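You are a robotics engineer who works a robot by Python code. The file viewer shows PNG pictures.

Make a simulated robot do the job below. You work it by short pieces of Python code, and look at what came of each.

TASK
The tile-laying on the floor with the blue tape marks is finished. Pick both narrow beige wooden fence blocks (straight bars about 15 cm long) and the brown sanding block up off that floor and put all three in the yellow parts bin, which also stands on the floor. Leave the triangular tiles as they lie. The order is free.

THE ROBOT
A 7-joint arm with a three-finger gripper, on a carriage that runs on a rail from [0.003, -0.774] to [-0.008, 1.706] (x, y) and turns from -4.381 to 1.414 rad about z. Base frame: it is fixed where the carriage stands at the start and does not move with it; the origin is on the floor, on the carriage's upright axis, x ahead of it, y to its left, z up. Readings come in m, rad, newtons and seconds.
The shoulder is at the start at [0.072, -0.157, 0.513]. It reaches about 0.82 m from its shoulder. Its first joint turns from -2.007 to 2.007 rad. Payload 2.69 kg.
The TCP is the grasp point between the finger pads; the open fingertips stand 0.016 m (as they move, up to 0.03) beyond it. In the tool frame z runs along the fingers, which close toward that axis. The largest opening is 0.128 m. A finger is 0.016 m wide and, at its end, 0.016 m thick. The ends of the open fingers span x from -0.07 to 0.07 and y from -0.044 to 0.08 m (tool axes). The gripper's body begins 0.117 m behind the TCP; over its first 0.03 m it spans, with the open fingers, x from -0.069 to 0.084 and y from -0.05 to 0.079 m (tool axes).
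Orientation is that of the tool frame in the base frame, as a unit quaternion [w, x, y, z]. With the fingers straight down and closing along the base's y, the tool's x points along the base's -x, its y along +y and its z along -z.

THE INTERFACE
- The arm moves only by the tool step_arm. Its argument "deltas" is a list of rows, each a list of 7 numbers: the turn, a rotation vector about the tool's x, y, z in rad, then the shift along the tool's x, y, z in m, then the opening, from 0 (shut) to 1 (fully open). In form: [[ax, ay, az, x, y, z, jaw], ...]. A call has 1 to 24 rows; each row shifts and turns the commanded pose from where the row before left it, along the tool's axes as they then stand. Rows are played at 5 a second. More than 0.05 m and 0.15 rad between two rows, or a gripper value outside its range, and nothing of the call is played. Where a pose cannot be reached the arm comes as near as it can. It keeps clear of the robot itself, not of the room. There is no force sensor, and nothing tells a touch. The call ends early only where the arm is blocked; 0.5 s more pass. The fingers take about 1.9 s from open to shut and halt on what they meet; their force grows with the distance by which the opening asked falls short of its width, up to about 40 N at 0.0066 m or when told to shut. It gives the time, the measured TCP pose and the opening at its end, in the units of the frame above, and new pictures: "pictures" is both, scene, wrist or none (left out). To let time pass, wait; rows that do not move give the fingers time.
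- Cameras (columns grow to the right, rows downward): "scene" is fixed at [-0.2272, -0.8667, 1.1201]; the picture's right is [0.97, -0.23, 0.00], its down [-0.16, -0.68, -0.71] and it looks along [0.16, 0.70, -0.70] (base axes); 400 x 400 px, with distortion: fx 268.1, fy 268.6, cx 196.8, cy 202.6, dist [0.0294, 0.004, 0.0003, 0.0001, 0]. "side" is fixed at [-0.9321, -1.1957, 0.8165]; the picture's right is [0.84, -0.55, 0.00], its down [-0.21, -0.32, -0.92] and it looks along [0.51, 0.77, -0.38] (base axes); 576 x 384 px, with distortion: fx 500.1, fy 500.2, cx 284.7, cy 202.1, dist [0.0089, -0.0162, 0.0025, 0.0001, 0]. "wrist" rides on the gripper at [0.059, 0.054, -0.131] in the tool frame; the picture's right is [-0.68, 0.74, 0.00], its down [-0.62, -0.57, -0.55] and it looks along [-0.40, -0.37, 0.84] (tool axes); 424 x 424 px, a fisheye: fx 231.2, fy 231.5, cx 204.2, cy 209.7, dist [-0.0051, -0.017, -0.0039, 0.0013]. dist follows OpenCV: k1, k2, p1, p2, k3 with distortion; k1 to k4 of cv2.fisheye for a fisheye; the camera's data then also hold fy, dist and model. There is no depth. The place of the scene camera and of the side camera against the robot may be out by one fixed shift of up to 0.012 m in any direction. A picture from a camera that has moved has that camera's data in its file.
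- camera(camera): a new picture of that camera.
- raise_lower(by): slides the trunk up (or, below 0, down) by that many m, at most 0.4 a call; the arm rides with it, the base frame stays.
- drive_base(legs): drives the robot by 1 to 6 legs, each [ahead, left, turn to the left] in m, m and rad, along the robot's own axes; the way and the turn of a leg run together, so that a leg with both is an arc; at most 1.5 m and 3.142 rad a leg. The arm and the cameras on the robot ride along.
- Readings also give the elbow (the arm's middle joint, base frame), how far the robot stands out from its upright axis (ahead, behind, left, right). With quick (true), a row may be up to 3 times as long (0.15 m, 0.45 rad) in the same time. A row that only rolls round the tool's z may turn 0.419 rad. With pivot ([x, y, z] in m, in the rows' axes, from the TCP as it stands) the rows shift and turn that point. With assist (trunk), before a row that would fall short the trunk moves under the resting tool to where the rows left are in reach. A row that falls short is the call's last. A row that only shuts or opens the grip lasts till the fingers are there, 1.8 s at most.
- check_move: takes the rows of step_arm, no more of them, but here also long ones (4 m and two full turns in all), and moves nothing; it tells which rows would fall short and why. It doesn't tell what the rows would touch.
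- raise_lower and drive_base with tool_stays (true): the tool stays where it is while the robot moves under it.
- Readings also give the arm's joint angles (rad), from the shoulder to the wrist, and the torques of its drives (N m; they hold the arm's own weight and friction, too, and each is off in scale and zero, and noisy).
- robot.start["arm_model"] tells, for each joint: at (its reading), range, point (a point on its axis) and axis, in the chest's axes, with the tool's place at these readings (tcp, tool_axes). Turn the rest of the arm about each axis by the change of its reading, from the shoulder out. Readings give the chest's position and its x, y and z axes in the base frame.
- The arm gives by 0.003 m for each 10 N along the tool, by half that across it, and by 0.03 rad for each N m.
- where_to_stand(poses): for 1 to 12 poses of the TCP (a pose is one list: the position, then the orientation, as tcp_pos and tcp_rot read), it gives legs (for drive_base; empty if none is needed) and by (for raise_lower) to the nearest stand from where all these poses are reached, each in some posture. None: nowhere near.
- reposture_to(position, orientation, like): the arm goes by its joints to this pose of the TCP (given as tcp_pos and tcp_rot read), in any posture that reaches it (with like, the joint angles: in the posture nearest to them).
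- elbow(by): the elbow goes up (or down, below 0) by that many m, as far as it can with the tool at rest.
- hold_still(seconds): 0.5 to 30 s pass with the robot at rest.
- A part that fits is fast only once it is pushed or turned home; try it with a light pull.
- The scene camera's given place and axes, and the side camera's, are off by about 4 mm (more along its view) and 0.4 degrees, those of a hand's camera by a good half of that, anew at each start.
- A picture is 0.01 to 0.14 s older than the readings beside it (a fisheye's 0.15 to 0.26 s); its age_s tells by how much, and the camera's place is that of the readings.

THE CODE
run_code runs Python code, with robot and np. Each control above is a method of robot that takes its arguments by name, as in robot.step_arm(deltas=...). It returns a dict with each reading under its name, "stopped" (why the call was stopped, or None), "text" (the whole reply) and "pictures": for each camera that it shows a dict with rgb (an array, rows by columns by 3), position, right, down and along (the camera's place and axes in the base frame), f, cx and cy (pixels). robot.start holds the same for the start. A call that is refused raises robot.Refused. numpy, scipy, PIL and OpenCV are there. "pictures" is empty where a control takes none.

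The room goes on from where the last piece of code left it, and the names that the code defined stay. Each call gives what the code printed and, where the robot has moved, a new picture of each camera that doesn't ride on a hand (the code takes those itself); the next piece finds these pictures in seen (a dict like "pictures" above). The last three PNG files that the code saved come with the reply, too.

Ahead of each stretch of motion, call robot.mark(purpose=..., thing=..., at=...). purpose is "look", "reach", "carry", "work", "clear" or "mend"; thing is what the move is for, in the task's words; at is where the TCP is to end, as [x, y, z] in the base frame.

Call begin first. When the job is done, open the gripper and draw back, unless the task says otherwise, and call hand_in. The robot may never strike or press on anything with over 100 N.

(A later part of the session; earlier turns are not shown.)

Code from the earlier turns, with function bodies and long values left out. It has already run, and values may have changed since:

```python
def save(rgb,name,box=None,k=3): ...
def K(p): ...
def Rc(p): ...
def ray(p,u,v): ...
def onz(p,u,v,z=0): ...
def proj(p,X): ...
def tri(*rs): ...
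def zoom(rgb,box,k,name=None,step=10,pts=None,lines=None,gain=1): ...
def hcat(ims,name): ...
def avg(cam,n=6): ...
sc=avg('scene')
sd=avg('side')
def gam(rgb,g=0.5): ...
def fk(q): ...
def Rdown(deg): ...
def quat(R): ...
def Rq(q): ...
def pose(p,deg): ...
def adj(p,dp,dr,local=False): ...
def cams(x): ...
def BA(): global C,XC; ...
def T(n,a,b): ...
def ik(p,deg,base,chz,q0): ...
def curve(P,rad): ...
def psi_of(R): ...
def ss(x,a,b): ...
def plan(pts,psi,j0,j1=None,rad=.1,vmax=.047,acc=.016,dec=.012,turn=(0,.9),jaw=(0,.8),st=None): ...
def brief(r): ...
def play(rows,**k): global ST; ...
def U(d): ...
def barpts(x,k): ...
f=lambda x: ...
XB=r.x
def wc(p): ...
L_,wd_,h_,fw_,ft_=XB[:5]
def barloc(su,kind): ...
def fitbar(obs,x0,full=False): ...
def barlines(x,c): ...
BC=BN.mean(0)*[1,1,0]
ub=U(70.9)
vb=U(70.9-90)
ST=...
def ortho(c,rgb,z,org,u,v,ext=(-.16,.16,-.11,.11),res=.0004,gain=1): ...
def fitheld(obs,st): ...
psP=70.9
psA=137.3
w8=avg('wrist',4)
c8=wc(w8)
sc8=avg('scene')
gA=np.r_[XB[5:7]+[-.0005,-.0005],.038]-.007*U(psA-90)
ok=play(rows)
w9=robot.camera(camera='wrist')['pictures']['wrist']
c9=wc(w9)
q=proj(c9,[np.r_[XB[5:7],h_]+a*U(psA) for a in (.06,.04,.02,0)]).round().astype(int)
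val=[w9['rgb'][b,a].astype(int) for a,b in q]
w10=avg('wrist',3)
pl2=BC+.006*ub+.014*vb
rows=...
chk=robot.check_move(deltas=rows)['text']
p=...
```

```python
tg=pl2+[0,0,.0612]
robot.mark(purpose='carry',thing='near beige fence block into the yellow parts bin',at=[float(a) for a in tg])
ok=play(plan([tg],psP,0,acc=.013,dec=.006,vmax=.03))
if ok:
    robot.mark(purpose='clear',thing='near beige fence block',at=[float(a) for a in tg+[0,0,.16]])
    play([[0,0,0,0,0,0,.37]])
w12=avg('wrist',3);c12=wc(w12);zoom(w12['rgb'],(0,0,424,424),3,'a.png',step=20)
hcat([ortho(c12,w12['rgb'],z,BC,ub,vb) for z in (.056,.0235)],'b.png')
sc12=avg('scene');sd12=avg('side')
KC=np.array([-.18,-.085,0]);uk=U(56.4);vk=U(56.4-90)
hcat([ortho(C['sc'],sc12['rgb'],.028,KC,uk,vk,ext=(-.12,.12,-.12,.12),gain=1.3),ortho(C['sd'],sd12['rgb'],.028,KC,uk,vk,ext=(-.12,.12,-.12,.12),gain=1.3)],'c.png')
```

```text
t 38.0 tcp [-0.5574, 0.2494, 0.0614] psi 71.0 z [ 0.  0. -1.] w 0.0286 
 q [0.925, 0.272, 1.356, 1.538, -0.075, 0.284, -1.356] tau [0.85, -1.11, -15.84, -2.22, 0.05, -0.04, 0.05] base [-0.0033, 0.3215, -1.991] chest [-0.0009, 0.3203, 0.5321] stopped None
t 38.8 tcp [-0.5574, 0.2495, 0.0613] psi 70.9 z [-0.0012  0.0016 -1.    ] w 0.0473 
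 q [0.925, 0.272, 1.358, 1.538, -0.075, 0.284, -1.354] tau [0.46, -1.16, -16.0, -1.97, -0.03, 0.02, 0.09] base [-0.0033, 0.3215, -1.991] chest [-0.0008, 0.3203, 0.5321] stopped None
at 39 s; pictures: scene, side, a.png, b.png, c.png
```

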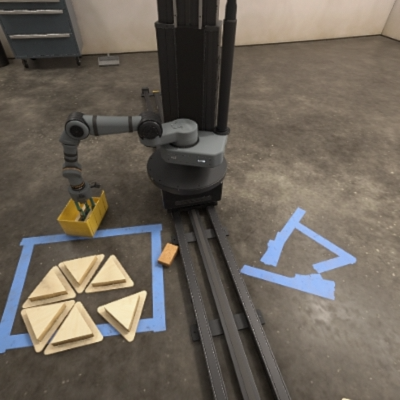

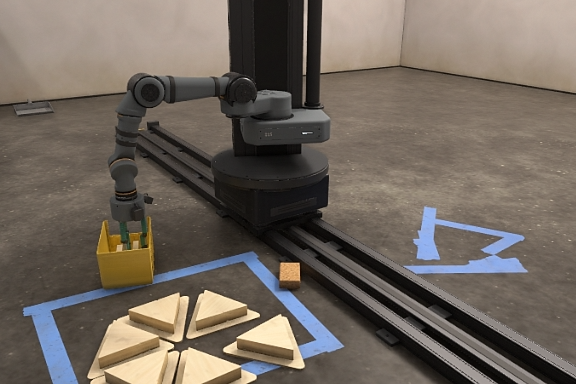

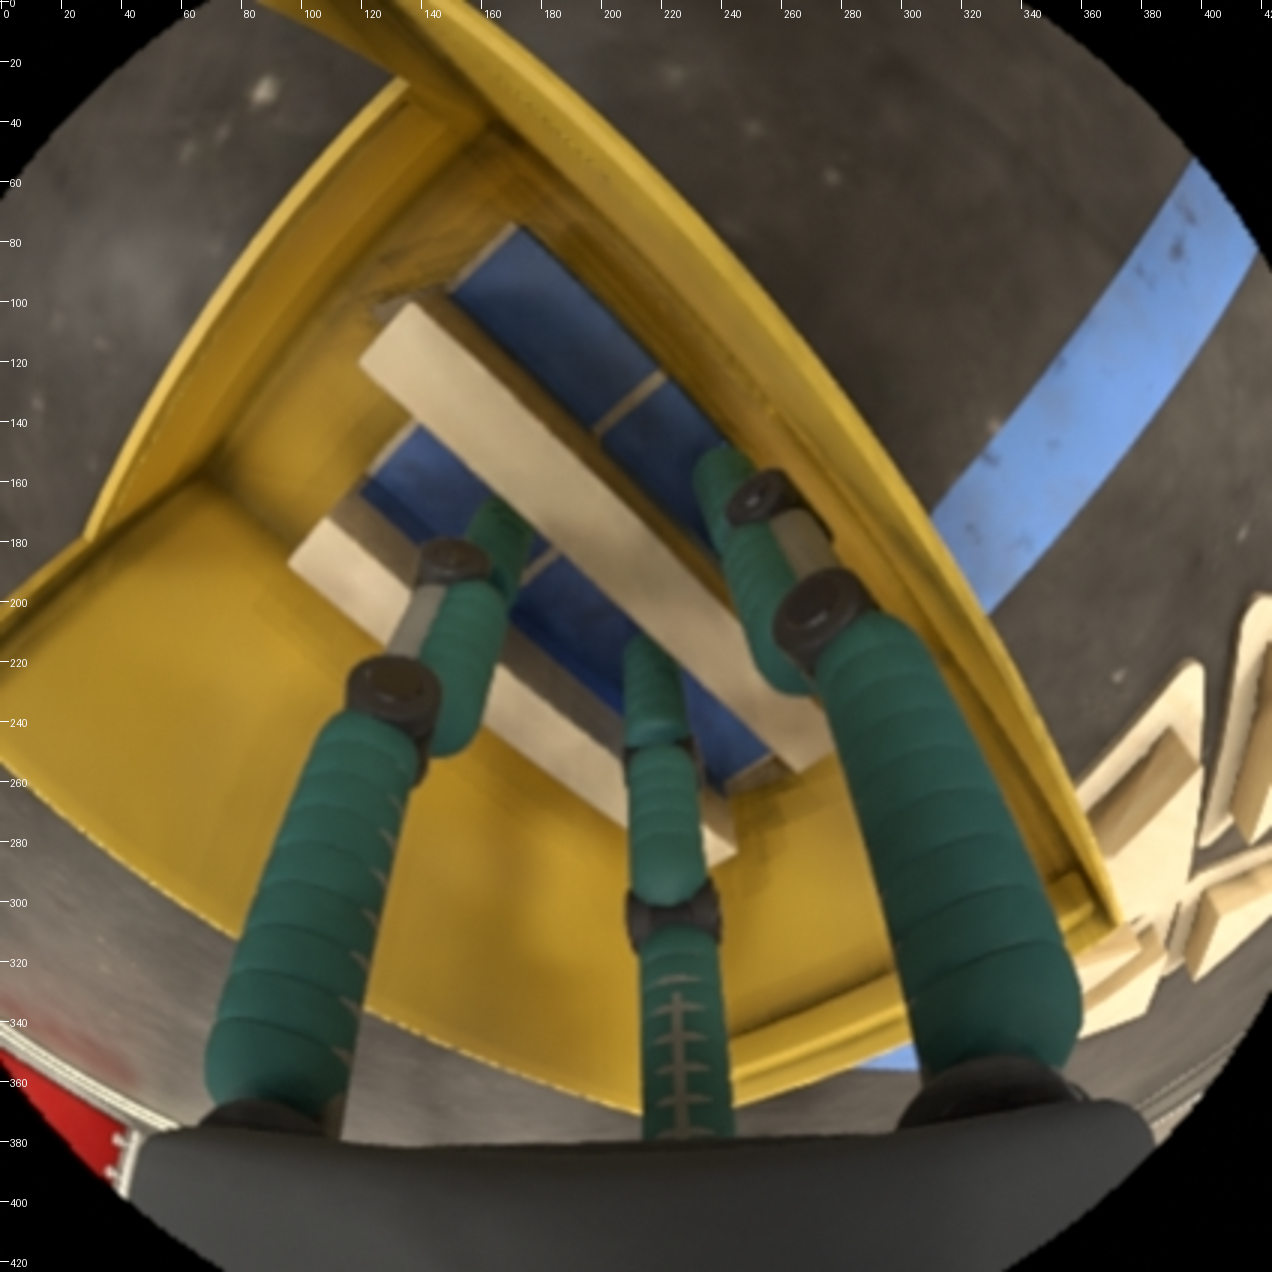

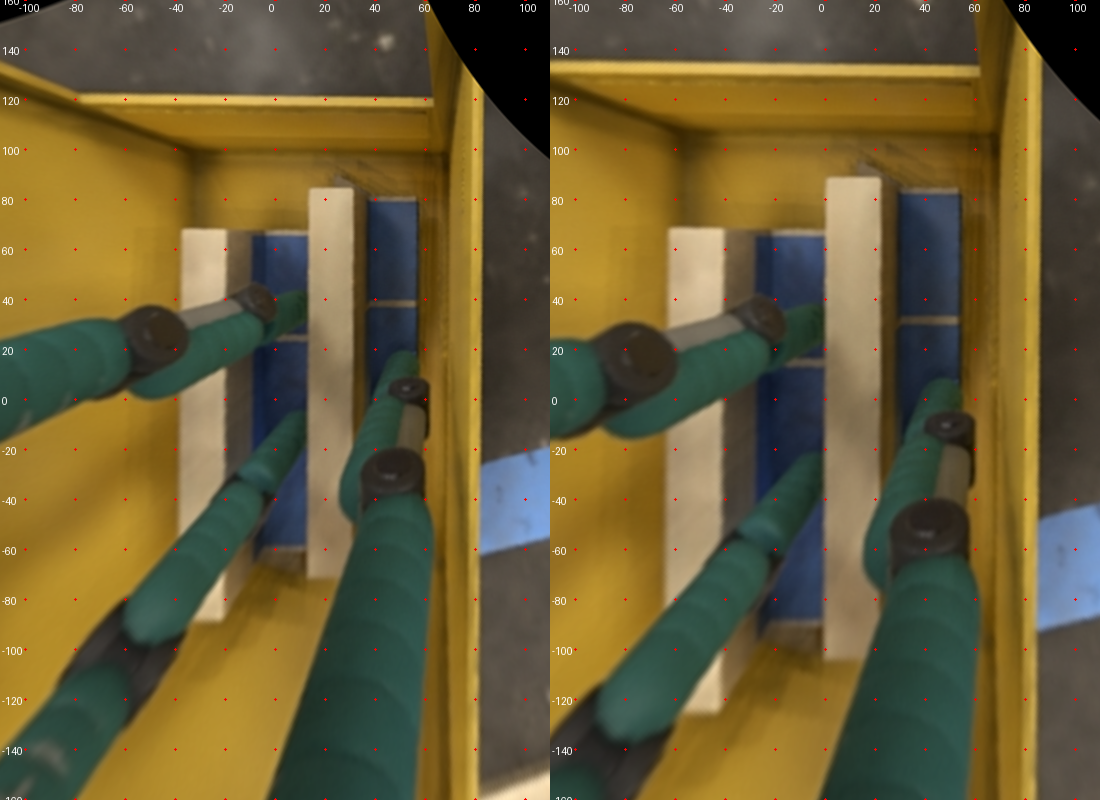

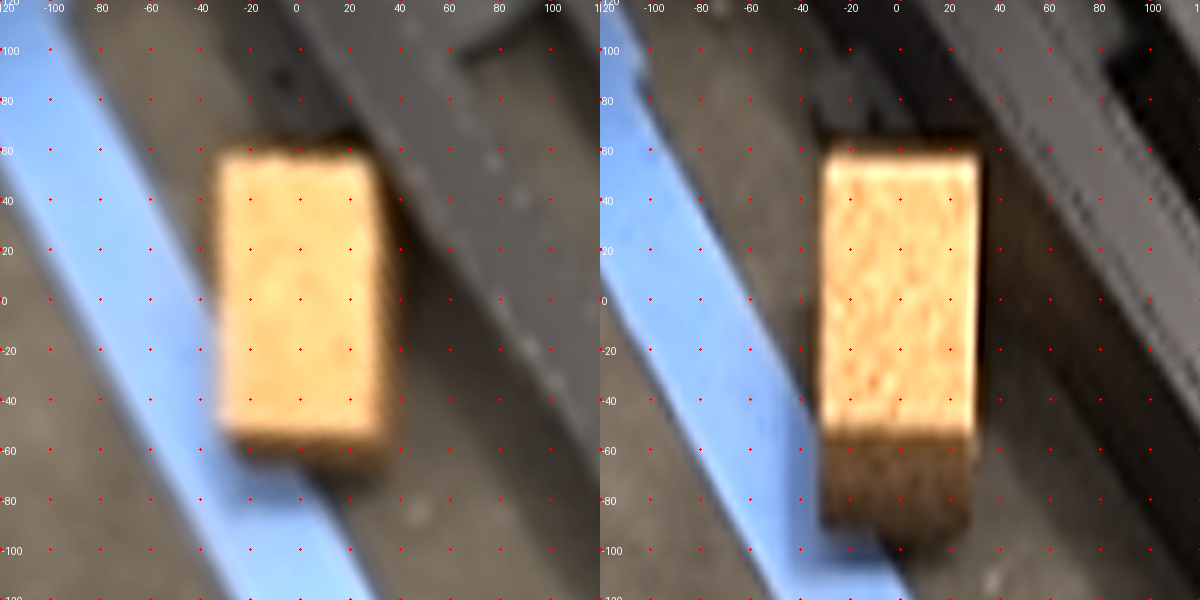

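```python
psK=56.2;cK=KC+.002*uk-.001*vk
gK=cK-.003*uk-.015*vk+[0,0,.034]
p=np.array(ST['tcp_pos'])
rows=plan([[p[0],p[1],.235],gK+[0,0,.18],gK+[0,0,.06]],psK,.37,.82,rad=[.065,.11],acc=.016,dec=.011,turn=(.2,.9),jaw=(.24,.8))
chk=robot.check_move(deltas=rows+[[0,0,0,0,0,.06,.82]])['text'];print(len(rows),chk,gK)
if chk.startswith('every') and len(rows)<=24:
    robot.mark(purpose='reach',thing='brown sanding block',at=[float(a) for a in gK])
    play(rows)
    w13=avg('wrist',4);c13=wc(w13);zoom(w13['rgb'],(0,0,424,424),3,'a.png',step=20,gain=1.2)
    hcat([ortho(c13,gam(w13['rgb'],.7),z,KC,uk,vk,ext=(-.12,.12,-.1,.12),res=.0003) for z in (.028,0)],'b.png')
    p=np.array(ST['tcp_pos']);print((p-KC)@uk,(p-KC)@vk)
```

```text
18 every row is in reach [-0.1939 -0.077   0.034 ]
t 42.9 tcp [-0.1947, -0.0764, 0.0975] psi 56.3 z [ 0.0064 -0.0034 -1.    ] w 0.1049 
 q [-0.894, 1.351, 1.154, 1.974, 0.309, 0.023, -0.613] tau [0.17, -0.74, -14.21, -0.9, -0.01, 0.02, 0.05] base [-0.0033, 0.3215, -1.991] chest [-0.0026, 0.3214, 0.525] stopped None
-0.0009717331037703051 -0.01700310956193124
at 43 s; pictures: scene, side, a.png, b.png
```

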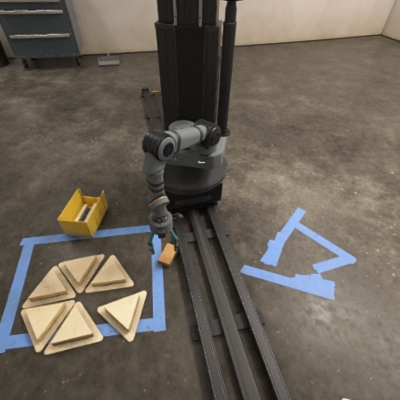

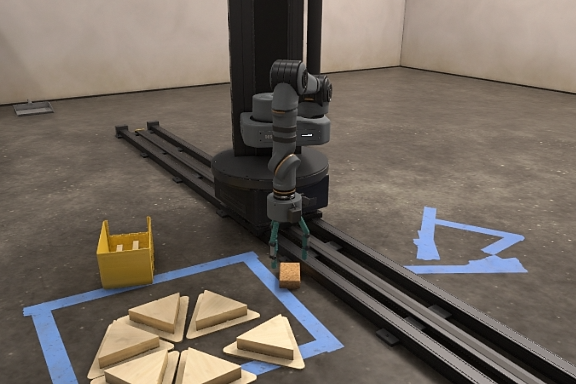

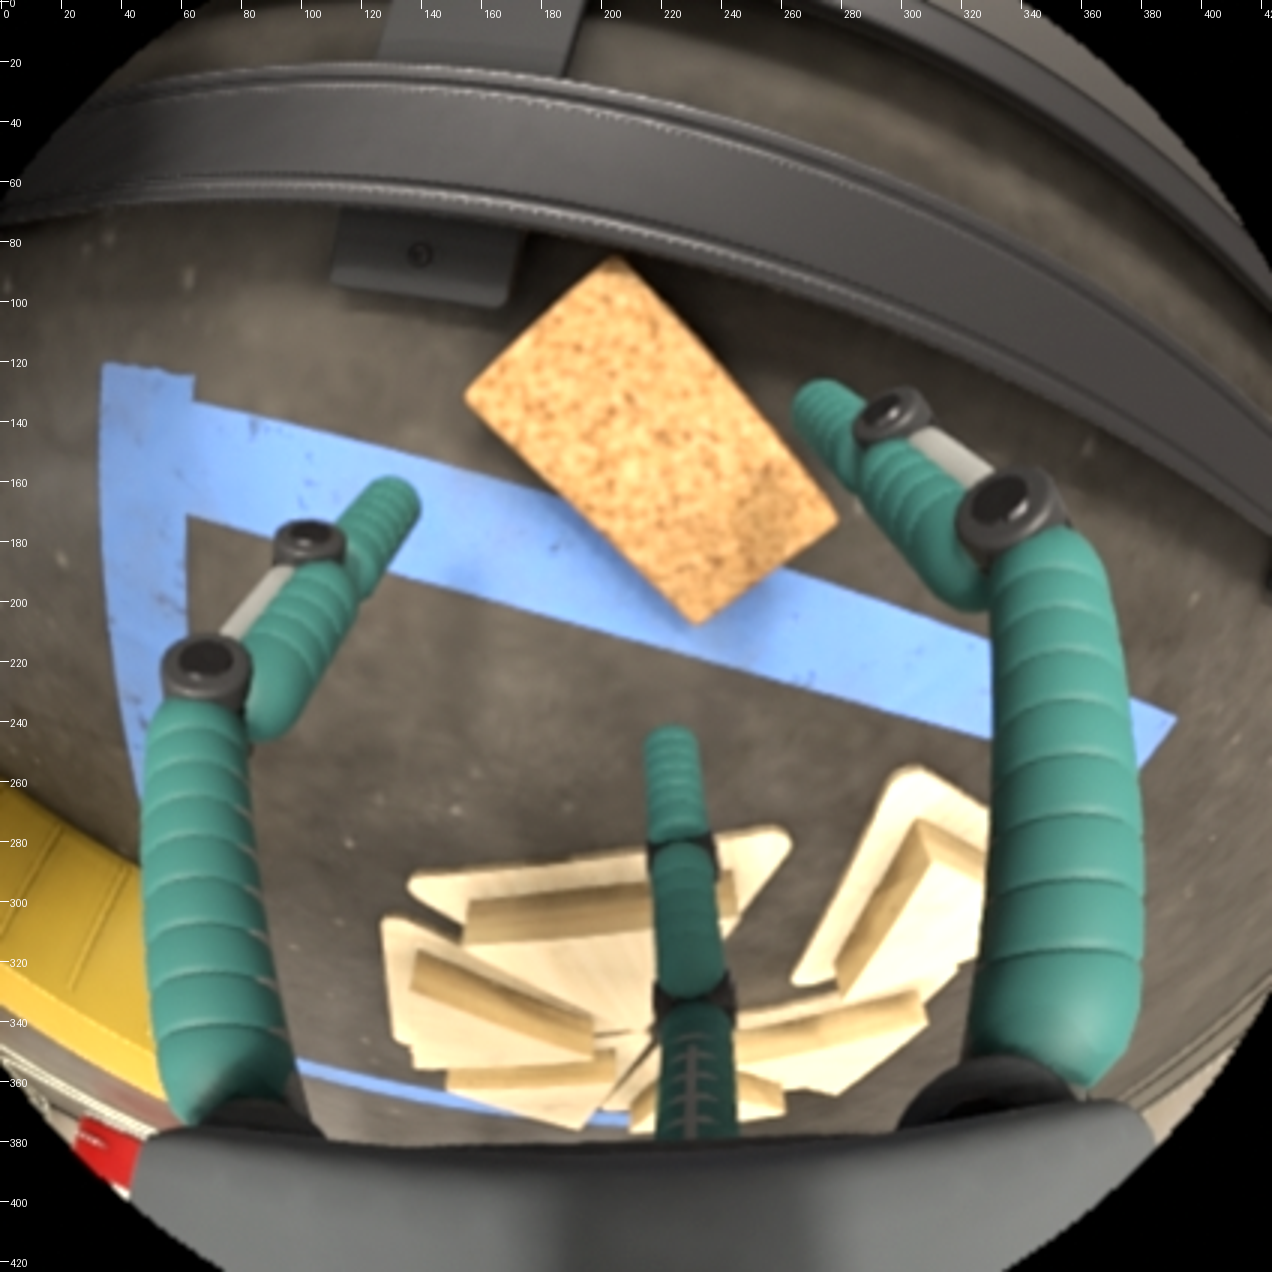

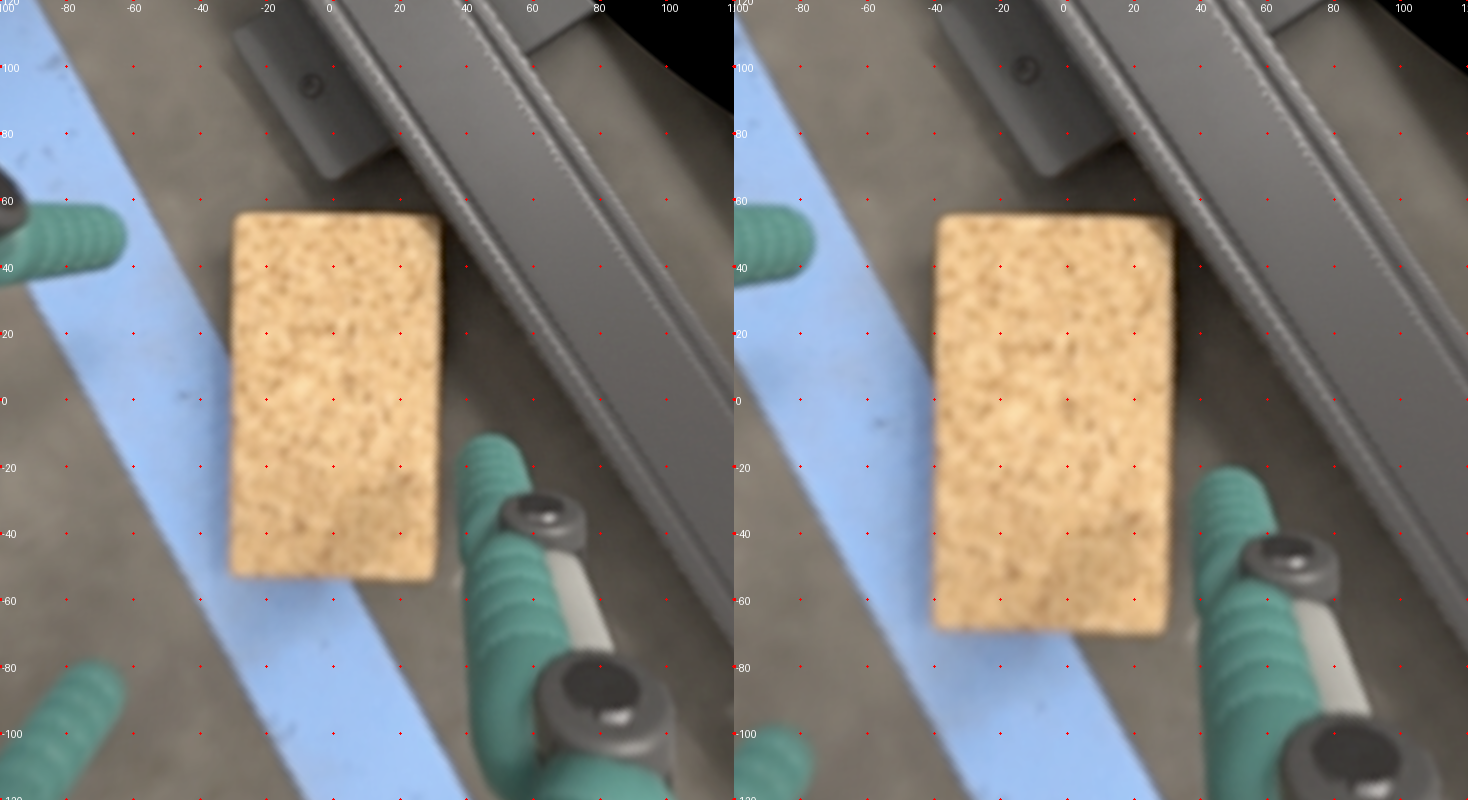

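```python
psK=55.8;gK=KC-.0015*uk-.0138*vk+[0,0,.034]
rows=plan([gK+[0,0,.035],gK],psK,.82,rad=.02,acc=.01,dec=.005,vmax=.014,turn=(0,.5))
chk=robot.check_move(deltas=rows)['text'];print(len(rows),chk,gK)
if chk.startswith('every'):
    robot.mark(purpose='reach',thing='brown sanding block',at=[float(a) for a in gK])
    ok=play(rows)
    p=np.array(ST['tcp_pos']);print((p-KC)@uk,(p-KC)@vk)
    w14=robot.camera(camera='wrist')['pictures']['wrist'];c14=wc(w14)
    q=proj(c14,[KC+a*uk+b*vk+[0,0,.028] for a,b in [(.045,.022),(.045,-.022),(0,0),(0,-.022)]]).round().astype(int);val=[w14['rgb'][b-1:b+2,a-1:a+2].mean((0,1)) for a,b in q];print(val)
    if ok and np.linalg.norm(p-gK)<.003 and min(v[0]-v[2] for v in val)>35:
        play([[0,0,0,0,0,0,0]])
    w15=avg('wrist',3)
    hcat([zoom(w14['rgb'],(60,40,360,340),3,step=20),zoom(w15['rgb'],(60,40,360,340),3,step=20)],'a.png')
    sd15=avg('side',3);zoom(gam(sd15['rgb'],.7),(255,215,325,300),10,'b.png')
```

```text
6 every row is in reach [-0.1923 -0.0786  0.034 ]
t 44.4 tcp [-0.1913, -0.0784, 0.0319] psi 55.9 z [-0.0009  0.0018 -1.    ] w 0.1049 
 q [-0.96, 1.403, 1.377, 1.766, 0.319, -0.003, -0.586] tau [0.12, -0.81, -14.97, -0.82, -0.1, 0.05, 0.06] base [-0.0033, 0.3215, -1.991] chest [-0.0027, 0.3213, 0.525] stopped None
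-0.0007560443177631278 -0.013064394245030203
[array([206.    , 156.8889, 100.3333]), array([191.    , 143.4444,  87.2222]), array([218.8889, 162.7778, 102.1111]), array([203.    , 150.8889,  93.6667])]
t 45.6 tcp [-0.1914, -0.0786, 0.0318] psi 55.9 z [ 0.0009 -0.0018 -1.    ] w 0.0873 
 q [-0.967, 1.414, 1.375, 1.763, 0.316, 0.002, -0.588] tau [0.17, -0.86, -14.55, -0.9, -0.06, 0.01, 0.07] base [-0.0033, 0.3215, -1.991] chest [-0.0027, 0.3213, 0.525] stopped None
at 46 s; pictures: scene, side, a.png, b.png
```

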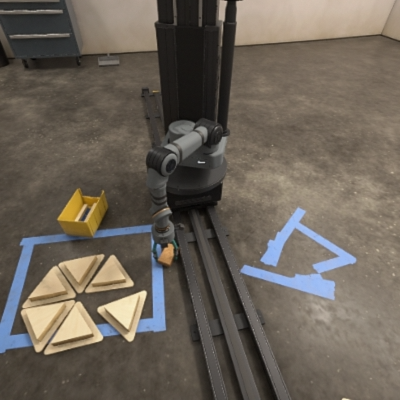

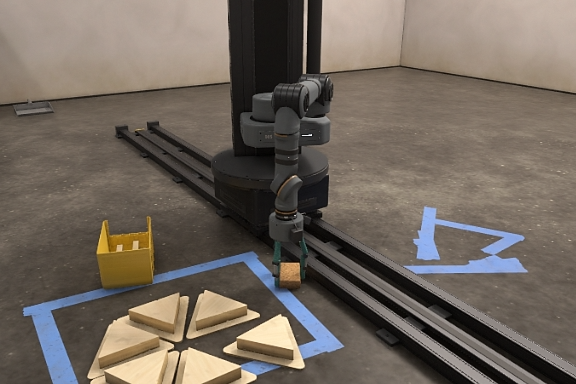

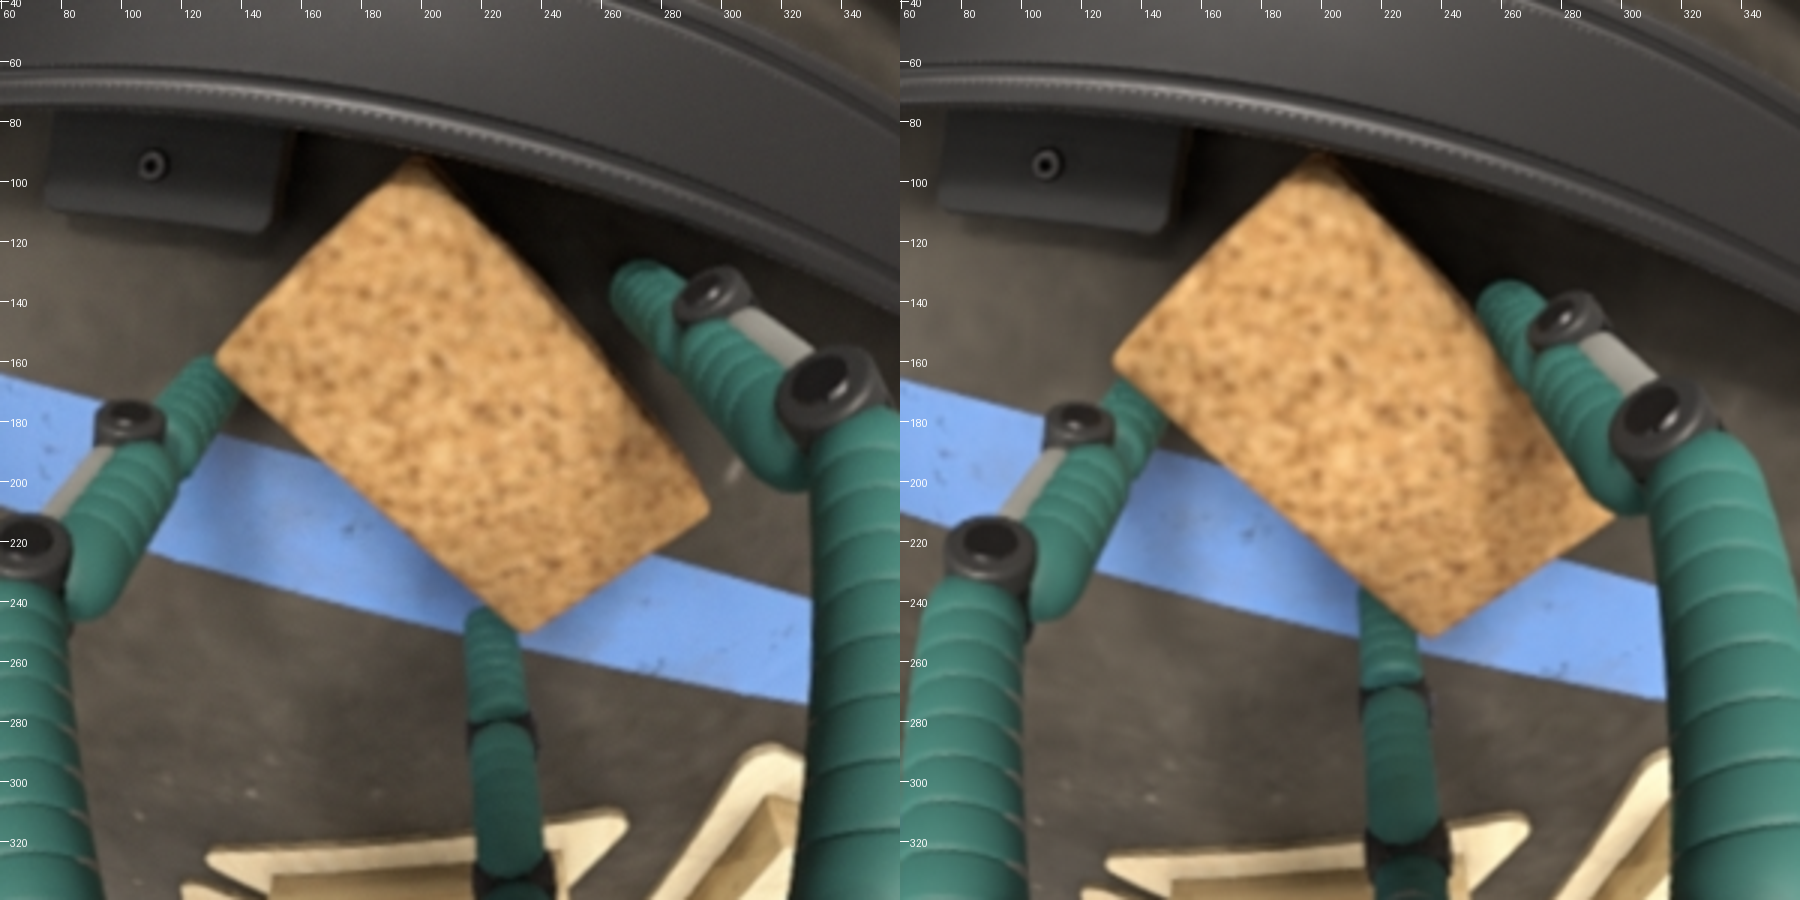

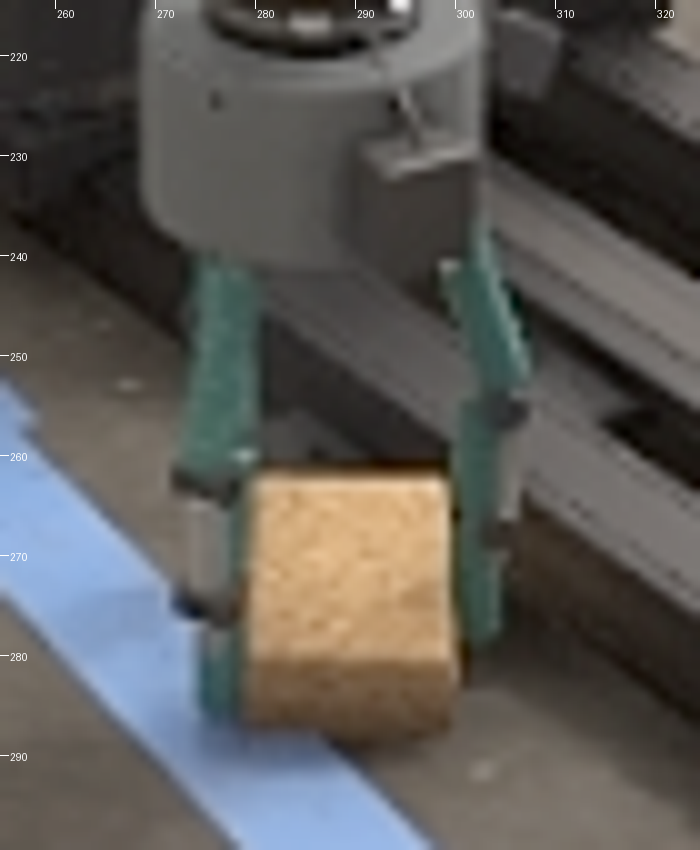

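```python
pl3=BC-.003*ub-.017*vb
p=np.array(ST['tcp_pos'])
rows=plan([p+[-.03,0,.19],pl3+[0,0,.23],pl3+[0,0,.18]],psP,0,rad=[.12,.05],acc=.011,dec=.011,turn=(.15,.85))
chk=robot.check_move(deltas=rows+[[0,0,0,0,0,.09,0]])['text'];print(len(rows),chk)
if chk.startswith('every') and len(rows)<=24:
    robot.mark(purpose='carry',thing='brown sanding block into the yellow parts bin',at=[float(a) for a in pl3+[0,0,.088]])
    play(rows)
    w16=avg('wrist',4);c16=wc(w16);zoom(w16['rgb'],(0,0,424,424),3,'a.png',step=20)
    p=np.array(ST['tcp_pos']);print((p-BC)@ub,(p-BC)@vb)
    hcat([ortho(c16,w16['rgb'],z,BC,ub,vb) for z in (p[2]-.004,.122,.056)],'b.png')
```

```text
18 would fall short: row 8, 9, 10, 11, 12, 13, 14, 15, 16, 17, 18, 19 (row 8: the arm can't take that pose from this posture; short by 0.009 m and 0.0 rad; another posture of the arm reaches the last pose; with assist the robot looks for a place from which the rows are in reach)
at 46 s; pictures: scene, side
```

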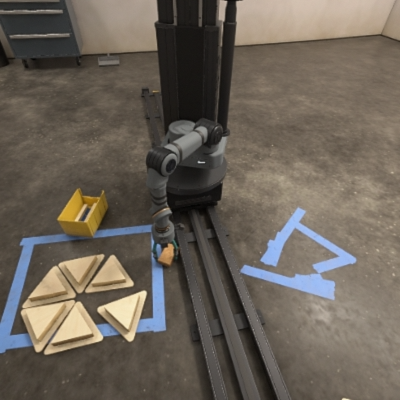

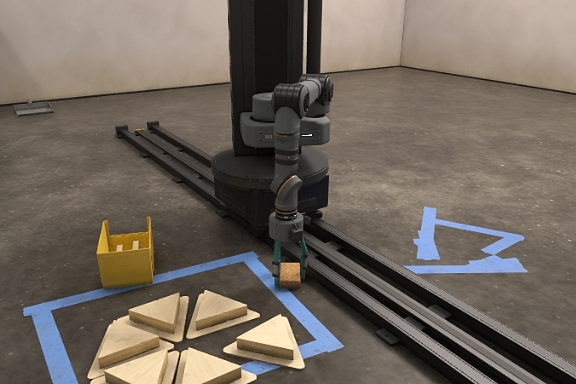

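```python
p=np.array(ST['tcp_pos']);cands={}
for name,pts,rad in [
 ('a',[p+[-.02,-.005,.12],[-.42,-.07,.21],pl3+[0,0,.23],pl3+[0,0,.18]],[.08,.15,.05]),
 ('b',[p+[-.02,-.005,.10],[-.33,-.16,.19],[-.52,.02,.22],pl3+[0,0,.23],pl3+[0,0,.18]],[.07,.12,.12,.05]),
 ('c',[p+[-.02,-.01,.09],[-.27,-.21,.17],[-.52,-.02,.22],pl3+[0,0,.23],pl3+[0,0,.18]],[.06,.1,.15,.05]),
 ('d',[p+[-.02,0,.19],[-.45,-.05,.23],pl3+[0,0,.23],pl3+[0,0,.18]],[.08,.15,.05])]:
    rows=plan(pts,psP,0,rad=rad,acc=.011,dec=.011,turn=(.15,.85));cands[name]=rows
    print(name,len(rows),robot.check_move(deltas=(rows+[[0,0,0,0,0,.09,0]])[:24])['text'])
```

```text
a 19 every row is in reach
b 20 every row is in reach
c 21 every row is in reach
d 20 every row is in reach
at 46 s; pictures: scene, side
```

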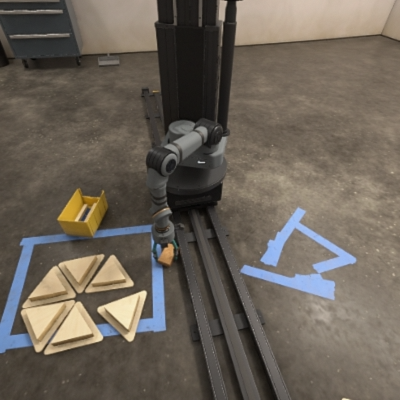

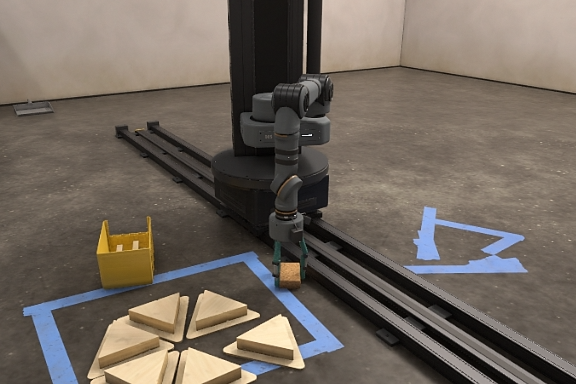

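```python
robot.mark(purpose='carry',thing='brown sanding block into the yellow parts bin',at=[float(a) for a in pl3+[0,0,.088]])
play(cands['b'])
w16=avg('wrist',4);c16=wc(w16);zoom(w16['rgb'],(0,0,424,424),3,'a.png',step=20)
p=np.array(ST['tcp_pos']);print((p-BC)@ub,(p-BC)@vb)
hcat([ortho(c16,w16['rgb'],z,BC,ub,vb) for z in (p[2]-.004,.122,.056)],'b.png')
sd16=avg('side',3);zoom(sd16['rgb'],(85,150,175,295),7,'c.png')
```

```text
t 52.0 tcp [-0.5886, 0.253, 0.1824] psi 70.5 z [-0.0053  0.011  -0.9999] w 0.0873 
 q [0.859, 0.36, 1.061, 1.574, -0.166, 0.579, -1.433] tau [0.17, -0.96, -16.64, -3.19, -0.11, 0.0, 0.13] base [-0.0033, 0.3215, -1.991] chest [-0.0016, 0.3216, 0.5399] stopped None
-0.0011713638068895182 -0.01583317223148651
at 52 s; pictures: scene, side, a.png, b.png, c.png
```

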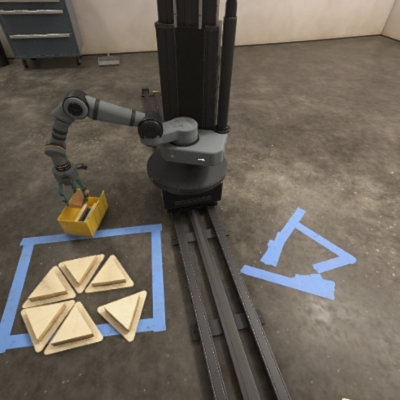

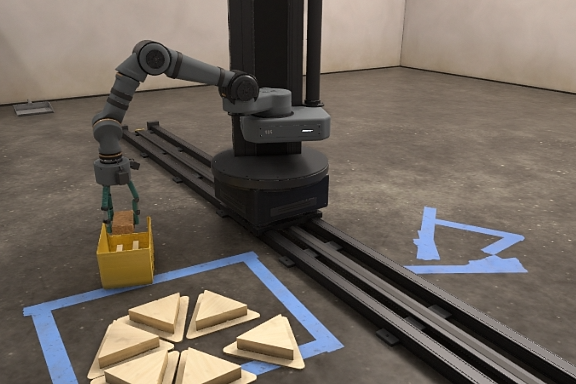

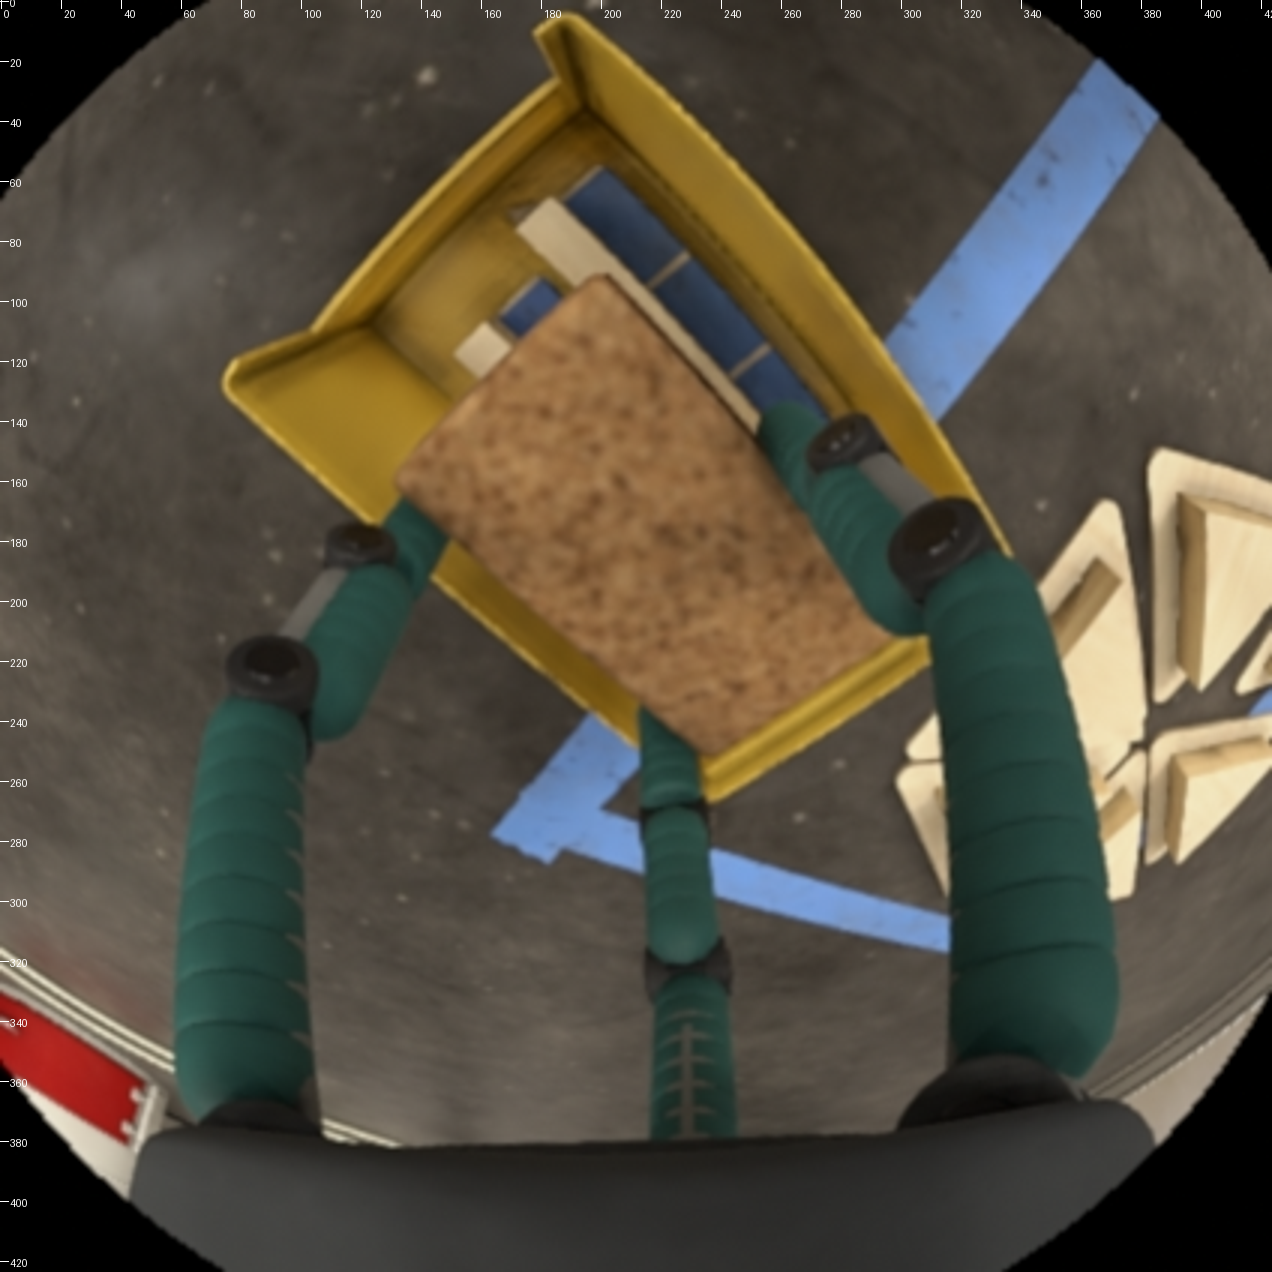

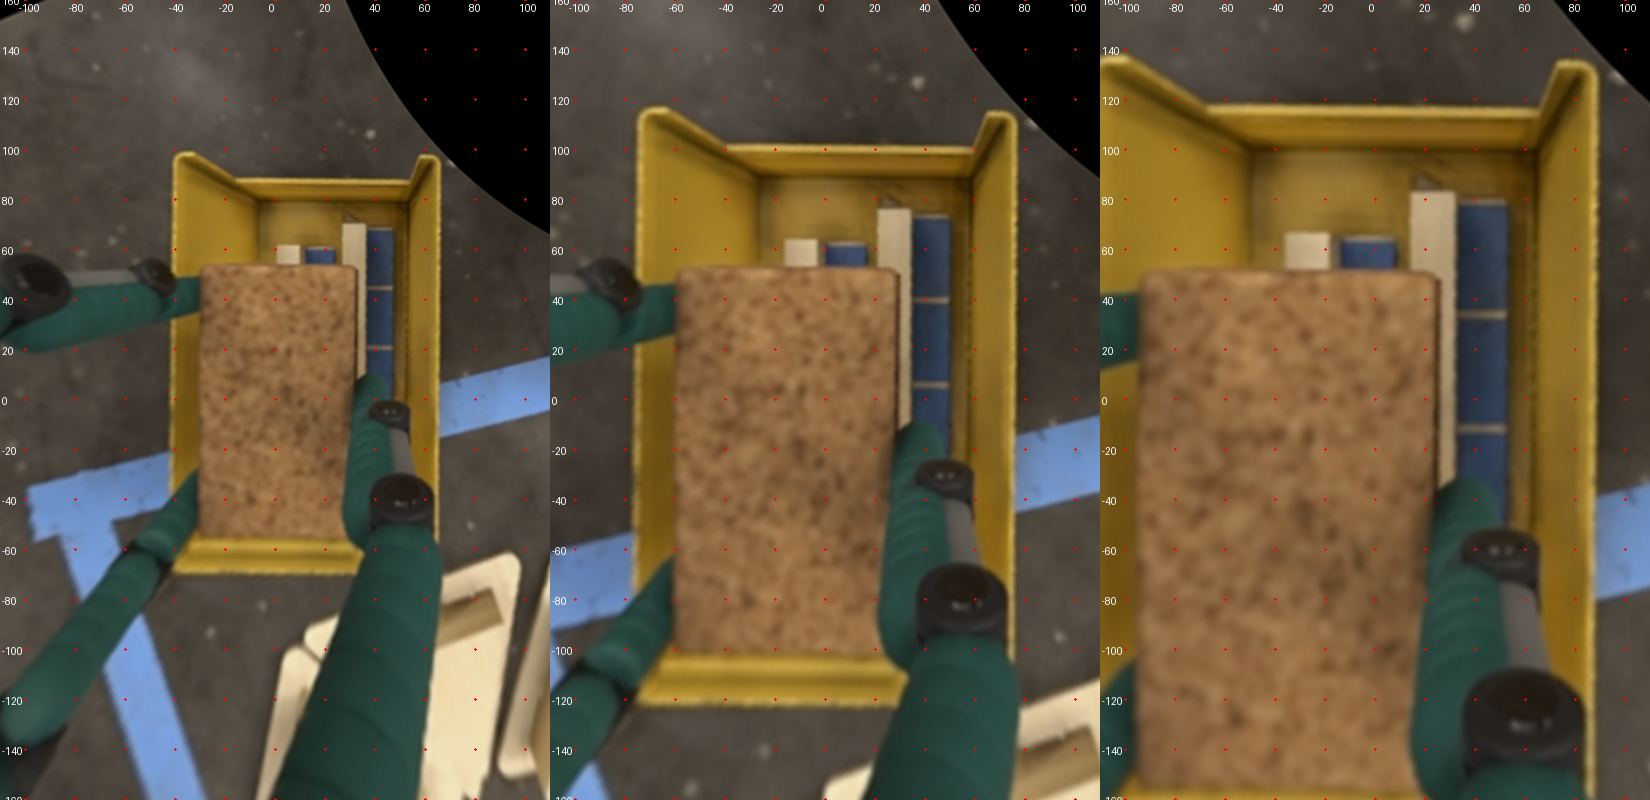

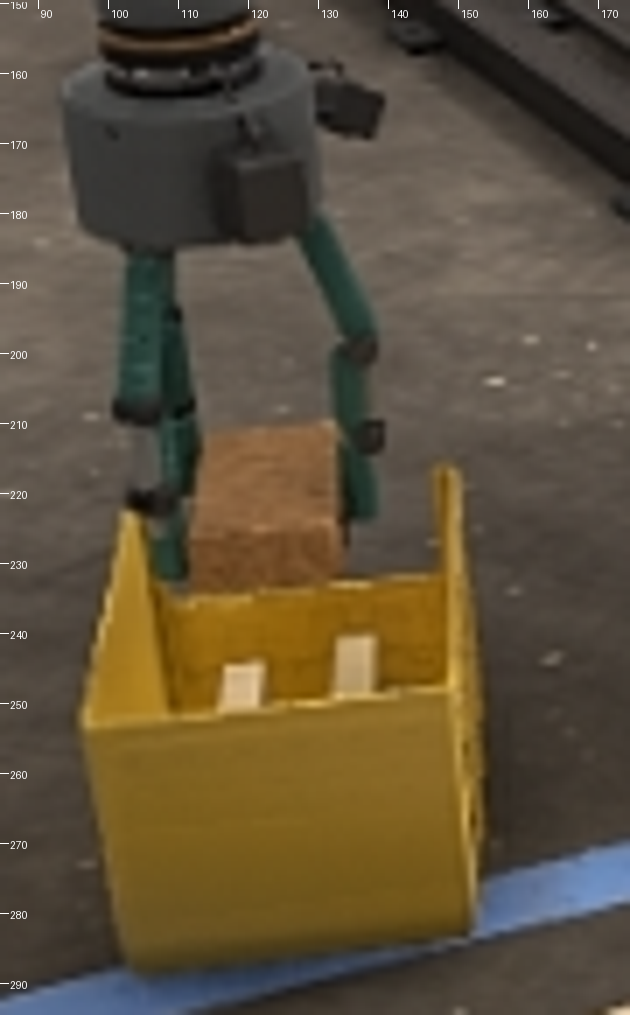

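```python
pl3=BC-.002*ub-.018*vb;tg=pl3+[0,0,.0882]
robot.mark(purpose='carry',thing='brown sanding block into the yellow parts bin',at=[float(a) for a in tg])
ok=play(plan([tg],psP,0,acc=.012,dec=.005,vmax=.025,turn=(0,.5)))
if ok:
    robot.mark(purpose='clear',thing='brown sanding block',at=[float(a) for a in tg+[0,0,.17]])
    play([[0,0,0,0,0,0,.79]])
w17=avg('wrist',3);c17=wc(w17);zoom(w17['rgb'],(0,0,424,424),3,'a.png',step=20)
p=np.array(ST['tcp_pos']);print((p-BC)@ub,(p-BC)@vb)
sd17=avg('side',3);zoom(sd17['rgb'],(85,170,175,295),8,'c.png')
```

```text
t 53.8 tcp [-0.5907, 0.2519, 0.0876] psi 71.0 z [ 0.0016  0.0012 -1.    ] w 0.0873 
 q [0.89, 0.323, 1.356, 1.367, -0.12, 0.489, -1.429] tau [0.04, -0.61, -17.32, -2.83, 0.07, -0.08, 0.13] base [-0.0033, 0.3215, -1.991] chest [-0.0016, 0.3216, 0.5399] stopped None
t 54.3 tcp [-0.5906, 0.2519, 0.0876] psi 71.0 z [-0.0014 -0.0084 -1.    ] w 0.1017 
 q [0.894, 0.325, 1.354, 1.372, -0.098, 0.482, -1.454] tau [0.85, -1.18, -16.73, -3.06, 0.01, 0.04, 0.09] base [-0.0033, 0.3215, -1.991] chest [-0.0015, 0.3216, 0.5399] stopped None
-0.002865243408221001 -0.017363130366924565
at 54 s; pictures: scene, side, a.png, c.png
```

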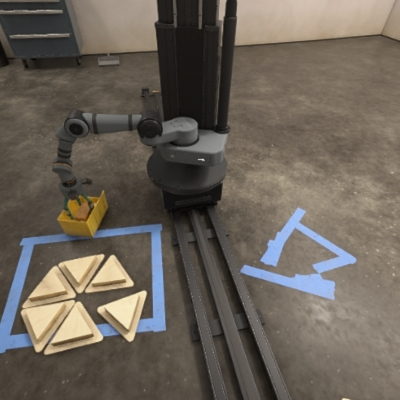

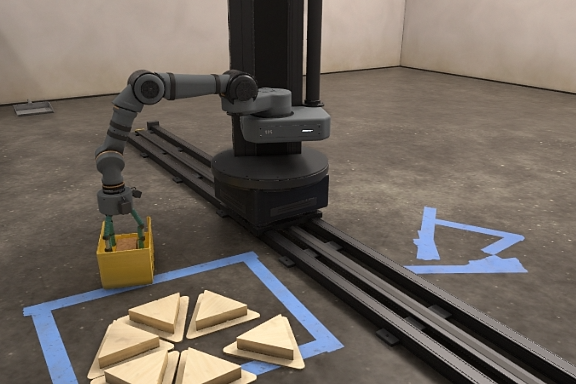

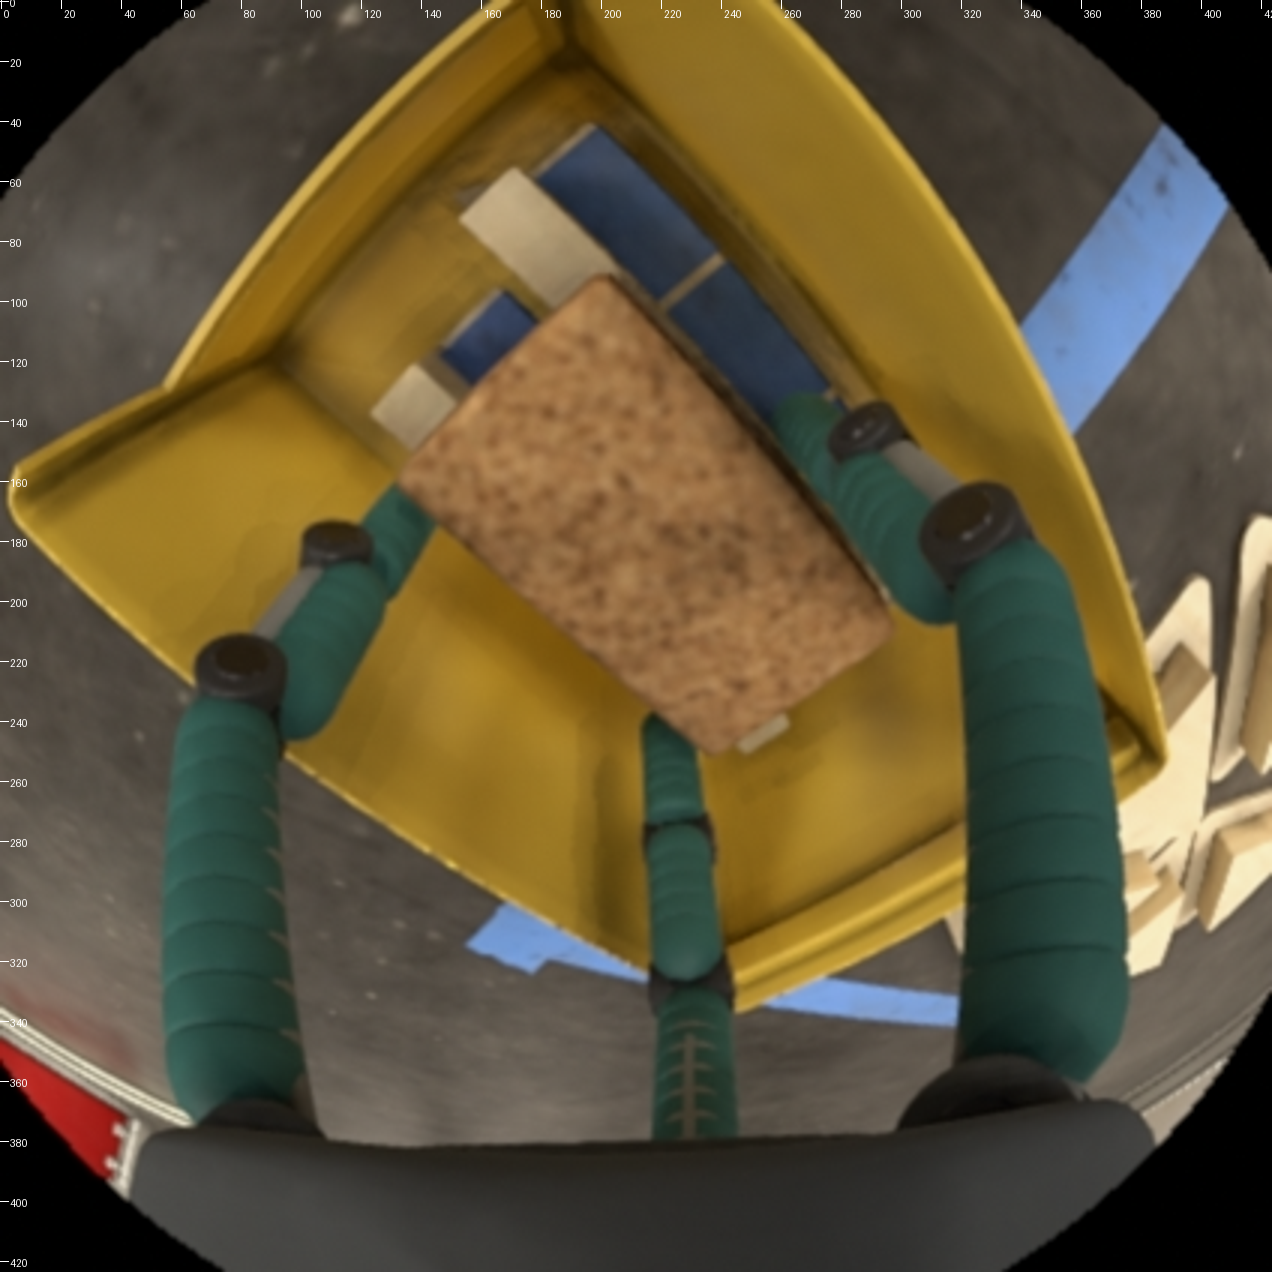

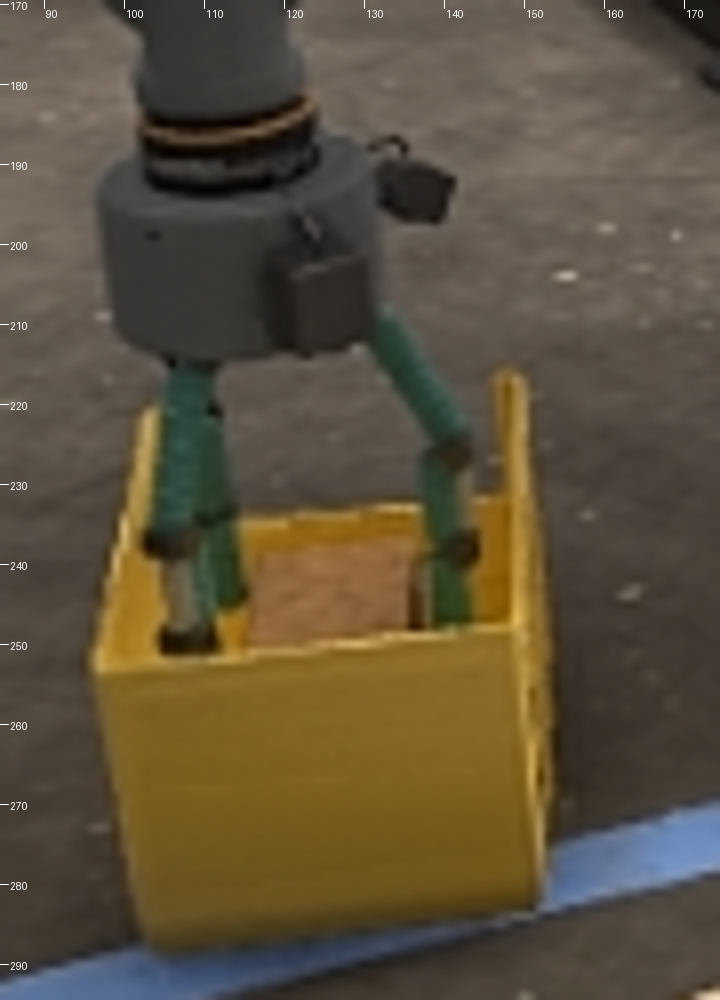

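```python
p=np.array(ST['tcp_pos']);end=np.array([p[0],p[1],.29])
rows=plan([end],psP,.79,1,acc=.011,dec=.011,vmax=.035,turn=(.4,1),jaw=(.55,1))
chk=robot.check_move(deltas=rows)['text'];print(len(rows),chk)
if chk.startswith('every'):
    robot.mark(purpose='clear',thing='brown sanding block',at=[float(a) for a in end])
    play(rows)
w18=avg('wrist',4);zoom(w18['rgb'],(0,0,424,424),3,'a.png',step=20)
sc18=avg('scene');sd18=avg('side')
hcat([zoom(sc['rgb'],(0,175,190,365),4),zoom(sc18['rgb'],(0,175,190,365),4)],'b.png')
hcat([zoom(sd['rgb'],(20,200,350,384),3,step=20),zoom(sd18['rgb'],(20,200,350,384),3,step=20)],'c.png')
```

```text
9 every row is in reach
t 56.5 tcp [-0.5919, 0.2518, 0.2915] psi 71.0 z [-0.0005 -0.0028 -1.    ] w 0.1277 
 q [0.881, 0.333, 0.78, 1.587, -0.236, 0.902, -1.546] tau [1.05, -1.5, -15.07, -4.74, -0.13, 0.1, 0.06] base [-0.0033, 0.3215, -1.991] chest [-0.0006, 0.3195, 0.5338] stopped None
at 57 s; pictures: scene, side, a.png, b.png, c.png
```

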